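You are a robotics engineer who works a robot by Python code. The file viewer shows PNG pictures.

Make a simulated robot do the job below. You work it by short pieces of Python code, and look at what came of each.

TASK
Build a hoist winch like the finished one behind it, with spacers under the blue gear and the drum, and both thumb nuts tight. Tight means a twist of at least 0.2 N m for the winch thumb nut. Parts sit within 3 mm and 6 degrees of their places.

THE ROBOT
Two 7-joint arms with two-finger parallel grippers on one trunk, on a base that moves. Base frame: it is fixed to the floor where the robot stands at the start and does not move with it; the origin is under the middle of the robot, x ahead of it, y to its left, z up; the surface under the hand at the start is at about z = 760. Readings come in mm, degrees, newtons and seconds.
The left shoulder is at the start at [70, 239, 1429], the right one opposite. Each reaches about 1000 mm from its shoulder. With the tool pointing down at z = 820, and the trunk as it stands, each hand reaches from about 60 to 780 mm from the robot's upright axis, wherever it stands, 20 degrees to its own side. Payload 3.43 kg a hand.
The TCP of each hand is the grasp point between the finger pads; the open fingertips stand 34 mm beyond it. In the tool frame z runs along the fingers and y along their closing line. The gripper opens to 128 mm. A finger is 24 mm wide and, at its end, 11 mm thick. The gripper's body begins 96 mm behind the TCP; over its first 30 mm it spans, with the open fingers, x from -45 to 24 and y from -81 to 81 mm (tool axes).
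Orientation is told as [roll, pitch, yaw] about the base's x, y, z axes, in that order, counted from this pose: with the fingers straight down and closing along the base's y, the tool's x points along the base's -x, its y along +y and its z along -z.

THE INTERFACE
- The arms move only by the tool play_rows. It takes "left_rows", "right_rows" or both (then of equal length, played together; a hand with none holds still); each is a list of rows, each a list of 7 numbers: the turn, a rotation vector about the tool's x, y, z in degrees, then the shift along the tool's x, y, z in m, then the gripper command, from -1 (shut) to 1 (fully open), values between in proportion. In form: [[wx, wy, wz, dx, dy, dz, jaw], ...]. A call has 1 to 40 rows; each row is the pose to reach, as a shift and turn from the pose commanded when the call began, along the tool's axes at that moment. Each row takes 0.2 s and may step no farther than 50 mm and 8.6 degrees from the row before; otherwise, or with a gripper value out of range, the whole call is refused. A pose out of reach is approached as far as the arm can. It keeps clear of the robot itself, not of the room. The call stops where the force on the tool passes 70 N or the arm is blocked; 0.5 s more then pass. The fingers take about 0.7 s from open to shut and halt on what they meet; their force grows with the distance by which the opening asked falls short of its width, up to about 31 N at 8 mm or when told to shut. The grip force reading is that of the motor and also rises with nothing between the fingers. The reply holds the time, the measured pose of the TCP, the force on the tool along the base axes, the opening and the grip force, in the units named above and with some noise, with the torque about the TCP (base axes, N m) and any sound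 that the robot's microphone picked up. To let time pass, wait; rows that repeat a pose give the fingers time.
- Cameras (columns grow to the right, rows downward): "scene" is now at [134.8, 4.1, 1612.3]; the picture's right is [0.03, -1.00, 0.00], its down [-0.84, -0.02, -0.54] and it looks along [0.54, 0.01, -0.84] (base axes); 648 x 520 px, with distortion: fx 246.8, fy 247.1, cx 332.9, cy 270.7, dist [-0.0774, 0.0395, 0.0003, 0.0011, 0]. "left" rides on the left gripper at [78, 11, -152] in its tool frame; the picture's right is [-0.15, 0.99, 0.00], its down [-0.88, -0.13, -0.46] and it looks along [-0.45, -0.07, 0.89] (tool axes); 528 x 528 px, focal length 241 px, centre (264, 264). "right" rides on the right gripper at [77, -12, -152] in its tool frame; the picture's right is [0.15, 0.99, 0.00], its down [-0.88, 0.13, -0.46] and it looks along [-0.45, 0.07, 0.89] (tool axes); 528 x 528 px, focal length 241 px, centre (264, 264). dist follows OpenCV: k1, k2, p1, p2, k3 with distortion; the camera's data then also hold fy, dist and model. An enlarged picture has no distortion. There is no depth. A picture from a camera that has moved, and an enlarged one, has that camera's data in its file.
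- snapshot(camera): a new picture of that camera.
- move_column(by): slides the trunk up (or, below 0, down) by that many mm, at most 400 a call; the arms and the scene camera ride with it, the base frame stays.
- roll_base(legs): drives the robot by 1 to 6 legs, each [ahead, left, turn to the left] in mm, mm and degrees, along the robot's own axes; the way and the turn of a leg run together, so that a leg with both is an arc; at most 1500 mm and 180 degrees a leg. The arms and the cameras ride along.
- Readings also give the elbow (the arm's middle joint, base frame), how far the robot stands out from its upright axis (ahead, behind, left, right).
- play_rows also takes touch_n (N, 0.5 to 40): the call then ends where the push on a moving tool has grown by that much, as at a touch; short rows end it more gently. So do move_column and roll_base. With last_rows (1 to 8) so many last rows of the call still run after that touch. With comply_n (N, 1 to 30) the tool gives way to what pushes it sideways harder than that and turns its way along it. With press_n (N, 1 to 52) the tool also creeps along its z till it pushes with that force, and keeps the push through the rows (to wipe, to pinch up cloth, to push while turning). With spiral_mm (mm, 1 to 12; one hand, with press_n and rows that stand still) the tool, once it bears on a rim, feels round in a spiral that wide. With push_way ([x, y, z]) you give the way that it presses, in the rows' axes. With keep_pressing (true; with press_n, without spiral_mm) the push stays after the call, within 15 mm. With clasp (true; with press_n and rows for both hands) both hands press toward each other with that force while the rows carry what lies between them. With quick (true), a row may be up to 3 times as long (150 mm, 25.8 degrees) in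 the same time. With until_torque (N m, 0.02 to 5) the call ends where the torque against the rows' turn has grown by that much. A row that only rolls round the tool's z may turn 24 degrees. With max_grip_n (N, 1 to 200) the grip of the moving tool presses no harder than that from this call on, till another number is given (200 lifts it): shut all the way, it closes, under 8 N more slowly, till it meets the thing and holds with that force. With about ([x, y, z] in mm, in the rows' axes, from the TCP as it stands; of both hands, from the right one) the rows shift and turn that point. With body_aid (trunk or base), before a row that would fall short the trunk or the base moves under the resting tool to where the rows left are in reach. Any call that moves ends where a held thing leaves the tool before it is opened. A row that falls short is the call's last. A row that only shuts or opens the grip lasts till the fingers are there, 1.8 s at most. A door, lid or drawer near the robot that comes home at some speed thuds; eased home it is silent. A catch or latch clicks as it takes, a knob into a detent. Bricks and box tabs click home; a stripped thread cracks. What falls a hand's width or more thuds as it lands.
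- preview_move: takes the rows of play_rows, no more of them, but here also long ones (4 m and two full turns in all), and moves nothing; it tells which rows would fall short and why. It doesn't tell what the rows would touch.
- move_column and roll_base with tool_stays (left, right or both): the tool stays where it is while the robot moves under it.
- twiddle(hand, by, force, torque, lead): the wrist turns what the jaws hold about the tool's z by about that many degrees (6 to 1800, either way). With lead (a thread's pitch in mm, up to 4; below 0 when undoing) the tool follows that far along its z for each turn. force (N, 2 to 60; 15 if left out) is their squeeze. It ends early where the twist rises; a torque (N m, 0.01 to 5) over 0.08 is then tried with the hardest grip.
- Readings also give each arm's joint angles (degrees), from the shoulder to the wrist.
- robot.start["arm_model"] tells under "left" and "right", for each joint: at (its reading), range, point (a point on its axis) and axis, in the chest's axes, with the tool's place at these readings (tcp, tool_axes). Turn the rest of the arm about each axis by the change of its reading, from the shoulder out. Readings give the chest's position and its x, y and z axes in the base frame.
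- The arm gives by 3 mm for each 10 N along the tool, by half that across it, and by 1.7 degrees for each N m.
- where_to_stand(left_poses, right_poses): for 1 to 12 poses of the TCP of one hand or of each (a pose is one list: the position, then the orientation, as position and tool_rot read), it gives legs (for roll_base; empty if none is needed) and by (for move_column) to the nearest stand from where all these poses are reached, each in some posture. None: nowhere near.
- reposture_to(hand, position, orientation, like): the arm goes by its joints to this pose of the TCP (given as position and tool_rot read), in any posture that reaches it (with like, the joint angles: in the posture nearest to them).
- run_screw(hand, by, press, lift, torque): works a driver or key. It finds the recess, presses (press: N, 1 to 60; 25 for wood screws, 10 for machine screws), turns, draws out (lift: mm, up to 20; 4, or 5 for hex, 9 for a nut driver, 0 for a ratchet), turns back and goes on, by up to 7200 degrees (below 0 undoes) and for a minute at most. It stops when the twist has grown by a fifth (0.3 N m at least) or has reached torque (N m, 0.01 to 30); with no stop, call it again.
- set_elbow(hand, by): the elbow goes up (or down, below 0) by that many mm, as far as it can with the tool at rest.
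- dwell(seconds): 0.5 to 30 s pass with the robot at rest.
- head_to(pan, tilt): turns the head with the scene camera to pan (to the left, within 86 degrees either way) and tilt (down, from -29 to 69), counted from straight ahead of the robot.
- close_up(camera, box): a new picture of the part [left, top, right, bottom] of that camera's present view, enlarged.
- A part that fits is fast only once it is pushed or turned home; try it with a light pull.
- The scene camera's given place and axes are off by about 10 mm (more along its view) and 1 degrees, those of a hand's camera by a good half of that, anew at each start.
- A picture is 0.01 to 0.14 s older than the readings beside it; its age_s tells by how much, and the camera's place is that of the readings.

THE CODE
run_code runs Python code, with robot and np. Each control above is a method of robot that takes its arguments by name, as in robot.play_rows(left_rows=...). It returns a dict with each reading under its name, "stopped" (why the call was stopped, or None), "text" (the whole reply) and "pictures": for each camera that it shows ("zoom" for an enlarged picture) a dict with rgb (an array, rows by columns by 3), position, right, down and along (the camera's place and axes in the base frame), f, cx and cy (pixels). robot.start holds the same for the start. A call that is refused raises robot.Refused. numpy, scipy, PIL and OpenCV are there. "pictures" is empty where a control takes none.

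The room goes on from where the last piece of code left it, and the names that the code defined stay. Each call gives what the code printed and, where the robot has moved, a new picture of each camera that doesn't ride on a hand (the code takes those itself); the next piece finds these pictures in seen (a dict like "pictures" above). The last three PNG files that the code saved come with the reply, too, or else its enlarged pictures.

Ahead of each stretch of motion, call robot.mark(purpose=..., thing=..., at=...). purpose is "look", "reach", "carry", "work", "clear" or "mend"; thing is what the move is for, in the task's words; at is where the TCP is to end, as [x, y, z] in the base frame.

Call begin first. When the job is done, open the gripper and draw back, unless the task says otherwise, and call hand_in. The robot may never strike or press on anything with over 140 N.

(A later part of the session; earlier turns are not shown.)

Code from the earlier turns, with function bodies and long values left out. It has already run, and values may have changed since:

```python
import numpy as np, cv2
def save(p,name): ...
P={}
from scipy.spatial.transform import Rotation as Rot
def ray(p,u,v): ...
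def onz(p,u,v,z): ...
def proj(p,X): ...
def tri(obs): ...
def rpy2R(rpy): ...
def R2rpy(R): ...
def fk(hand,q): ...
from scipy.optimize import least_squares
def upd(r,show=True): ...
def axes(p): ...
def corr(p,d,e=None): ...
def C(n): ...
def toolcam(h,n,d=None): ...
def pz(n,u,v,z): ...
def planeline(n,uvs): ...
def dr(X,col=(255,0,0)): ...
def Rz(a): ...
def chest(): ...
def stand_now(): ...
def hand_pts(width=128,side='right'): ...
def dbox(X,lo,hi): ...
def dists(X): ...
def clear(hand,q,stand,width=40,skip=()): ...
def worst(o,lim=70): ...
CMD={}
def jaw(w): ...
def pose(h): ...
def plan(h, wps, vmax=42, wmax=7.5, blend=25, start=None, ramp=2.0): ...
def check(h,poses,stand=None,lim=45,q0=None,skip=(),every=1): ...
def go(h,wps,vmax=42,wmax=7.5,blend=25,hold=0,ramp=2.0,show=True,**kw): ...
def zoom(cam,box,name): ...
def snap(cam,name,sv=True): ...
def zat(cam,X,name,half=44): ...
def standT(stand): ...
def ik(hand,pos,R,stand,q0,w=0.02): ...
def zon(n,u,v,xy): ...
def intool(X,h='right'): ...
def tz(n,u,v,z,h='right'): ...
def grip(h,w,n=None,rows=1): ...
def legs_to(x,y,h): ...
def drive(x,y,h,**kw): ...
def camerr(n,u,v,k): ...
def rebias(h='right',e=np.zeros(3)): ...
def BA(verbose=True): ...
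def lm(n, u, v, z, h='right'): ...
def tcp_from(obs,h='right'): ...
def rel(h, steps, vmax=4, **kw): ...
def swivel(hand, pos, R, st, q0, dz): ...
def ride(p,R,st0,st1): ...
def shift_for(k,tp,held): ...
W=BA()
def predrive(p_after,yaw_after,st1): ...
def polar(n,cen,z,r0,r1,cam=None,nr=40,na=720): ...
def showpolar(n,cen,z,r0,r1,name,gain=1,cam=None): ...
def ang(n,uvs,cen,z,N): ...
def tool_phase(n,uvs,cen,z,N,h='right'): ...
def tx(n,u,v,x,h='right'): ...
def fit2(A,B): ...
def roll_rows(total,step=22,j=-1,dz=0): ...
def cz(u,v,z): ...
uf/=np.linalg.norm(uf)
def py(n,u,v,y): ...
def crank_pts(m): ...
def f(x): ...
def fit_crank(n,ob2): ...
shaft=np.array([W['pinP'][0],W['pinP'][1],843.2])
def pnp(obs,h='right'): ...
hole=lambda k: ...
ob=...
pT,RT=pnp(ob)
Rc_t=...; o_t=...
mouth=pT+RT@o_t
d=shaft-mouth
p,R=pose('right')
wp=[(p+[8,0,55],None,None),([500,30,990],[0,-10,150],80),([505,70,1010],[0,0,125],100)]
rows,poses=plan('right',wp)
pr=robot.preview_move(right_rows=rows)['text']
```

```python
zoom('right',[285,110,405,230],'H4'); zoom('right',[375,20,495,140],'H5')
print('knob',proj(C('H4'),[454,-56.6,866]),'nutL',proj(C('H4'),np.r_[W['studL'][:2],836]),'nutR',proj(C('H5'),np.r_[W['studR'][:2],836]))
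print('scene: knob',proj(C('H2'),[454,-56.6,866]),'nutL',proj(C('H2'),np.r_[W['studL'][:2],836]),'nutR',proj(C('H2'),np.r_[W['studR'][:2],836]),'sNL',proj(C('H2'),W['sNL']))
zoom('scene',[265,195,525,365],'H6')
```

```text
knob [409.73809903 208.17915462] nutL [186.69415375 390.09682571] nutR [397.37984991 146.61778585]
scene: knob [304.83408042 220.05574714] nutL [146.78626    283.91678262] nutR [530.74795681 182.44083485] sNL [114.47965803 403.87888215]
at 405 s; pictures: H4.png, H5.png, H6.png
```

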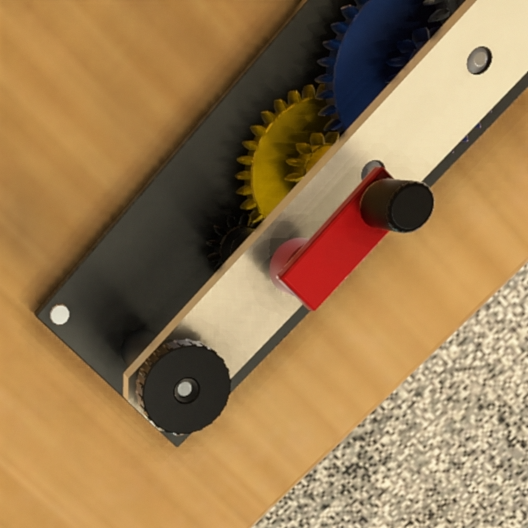

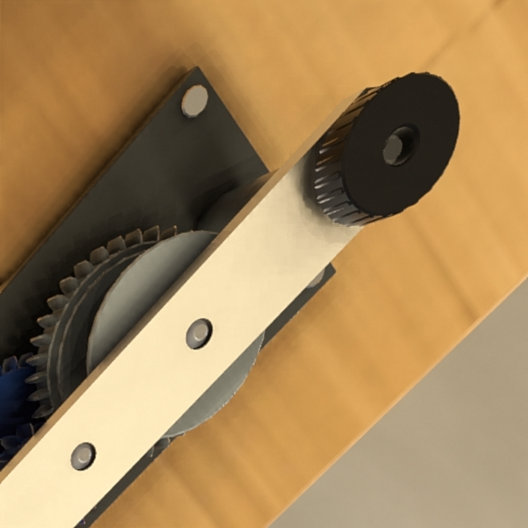

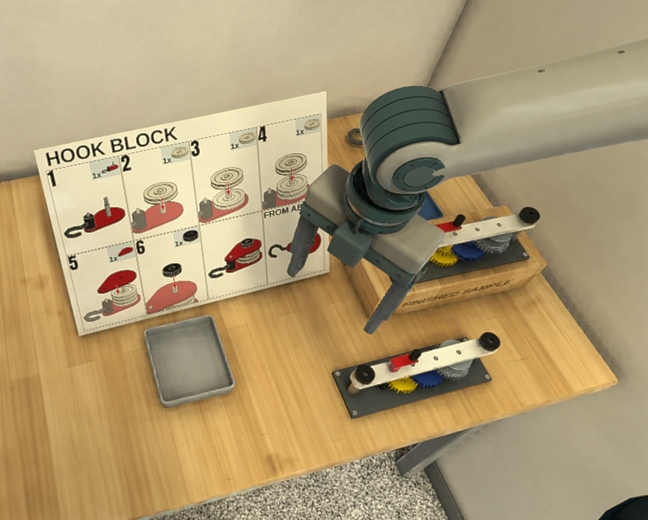

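Request:
hand_in()

```text
Handed in.
```

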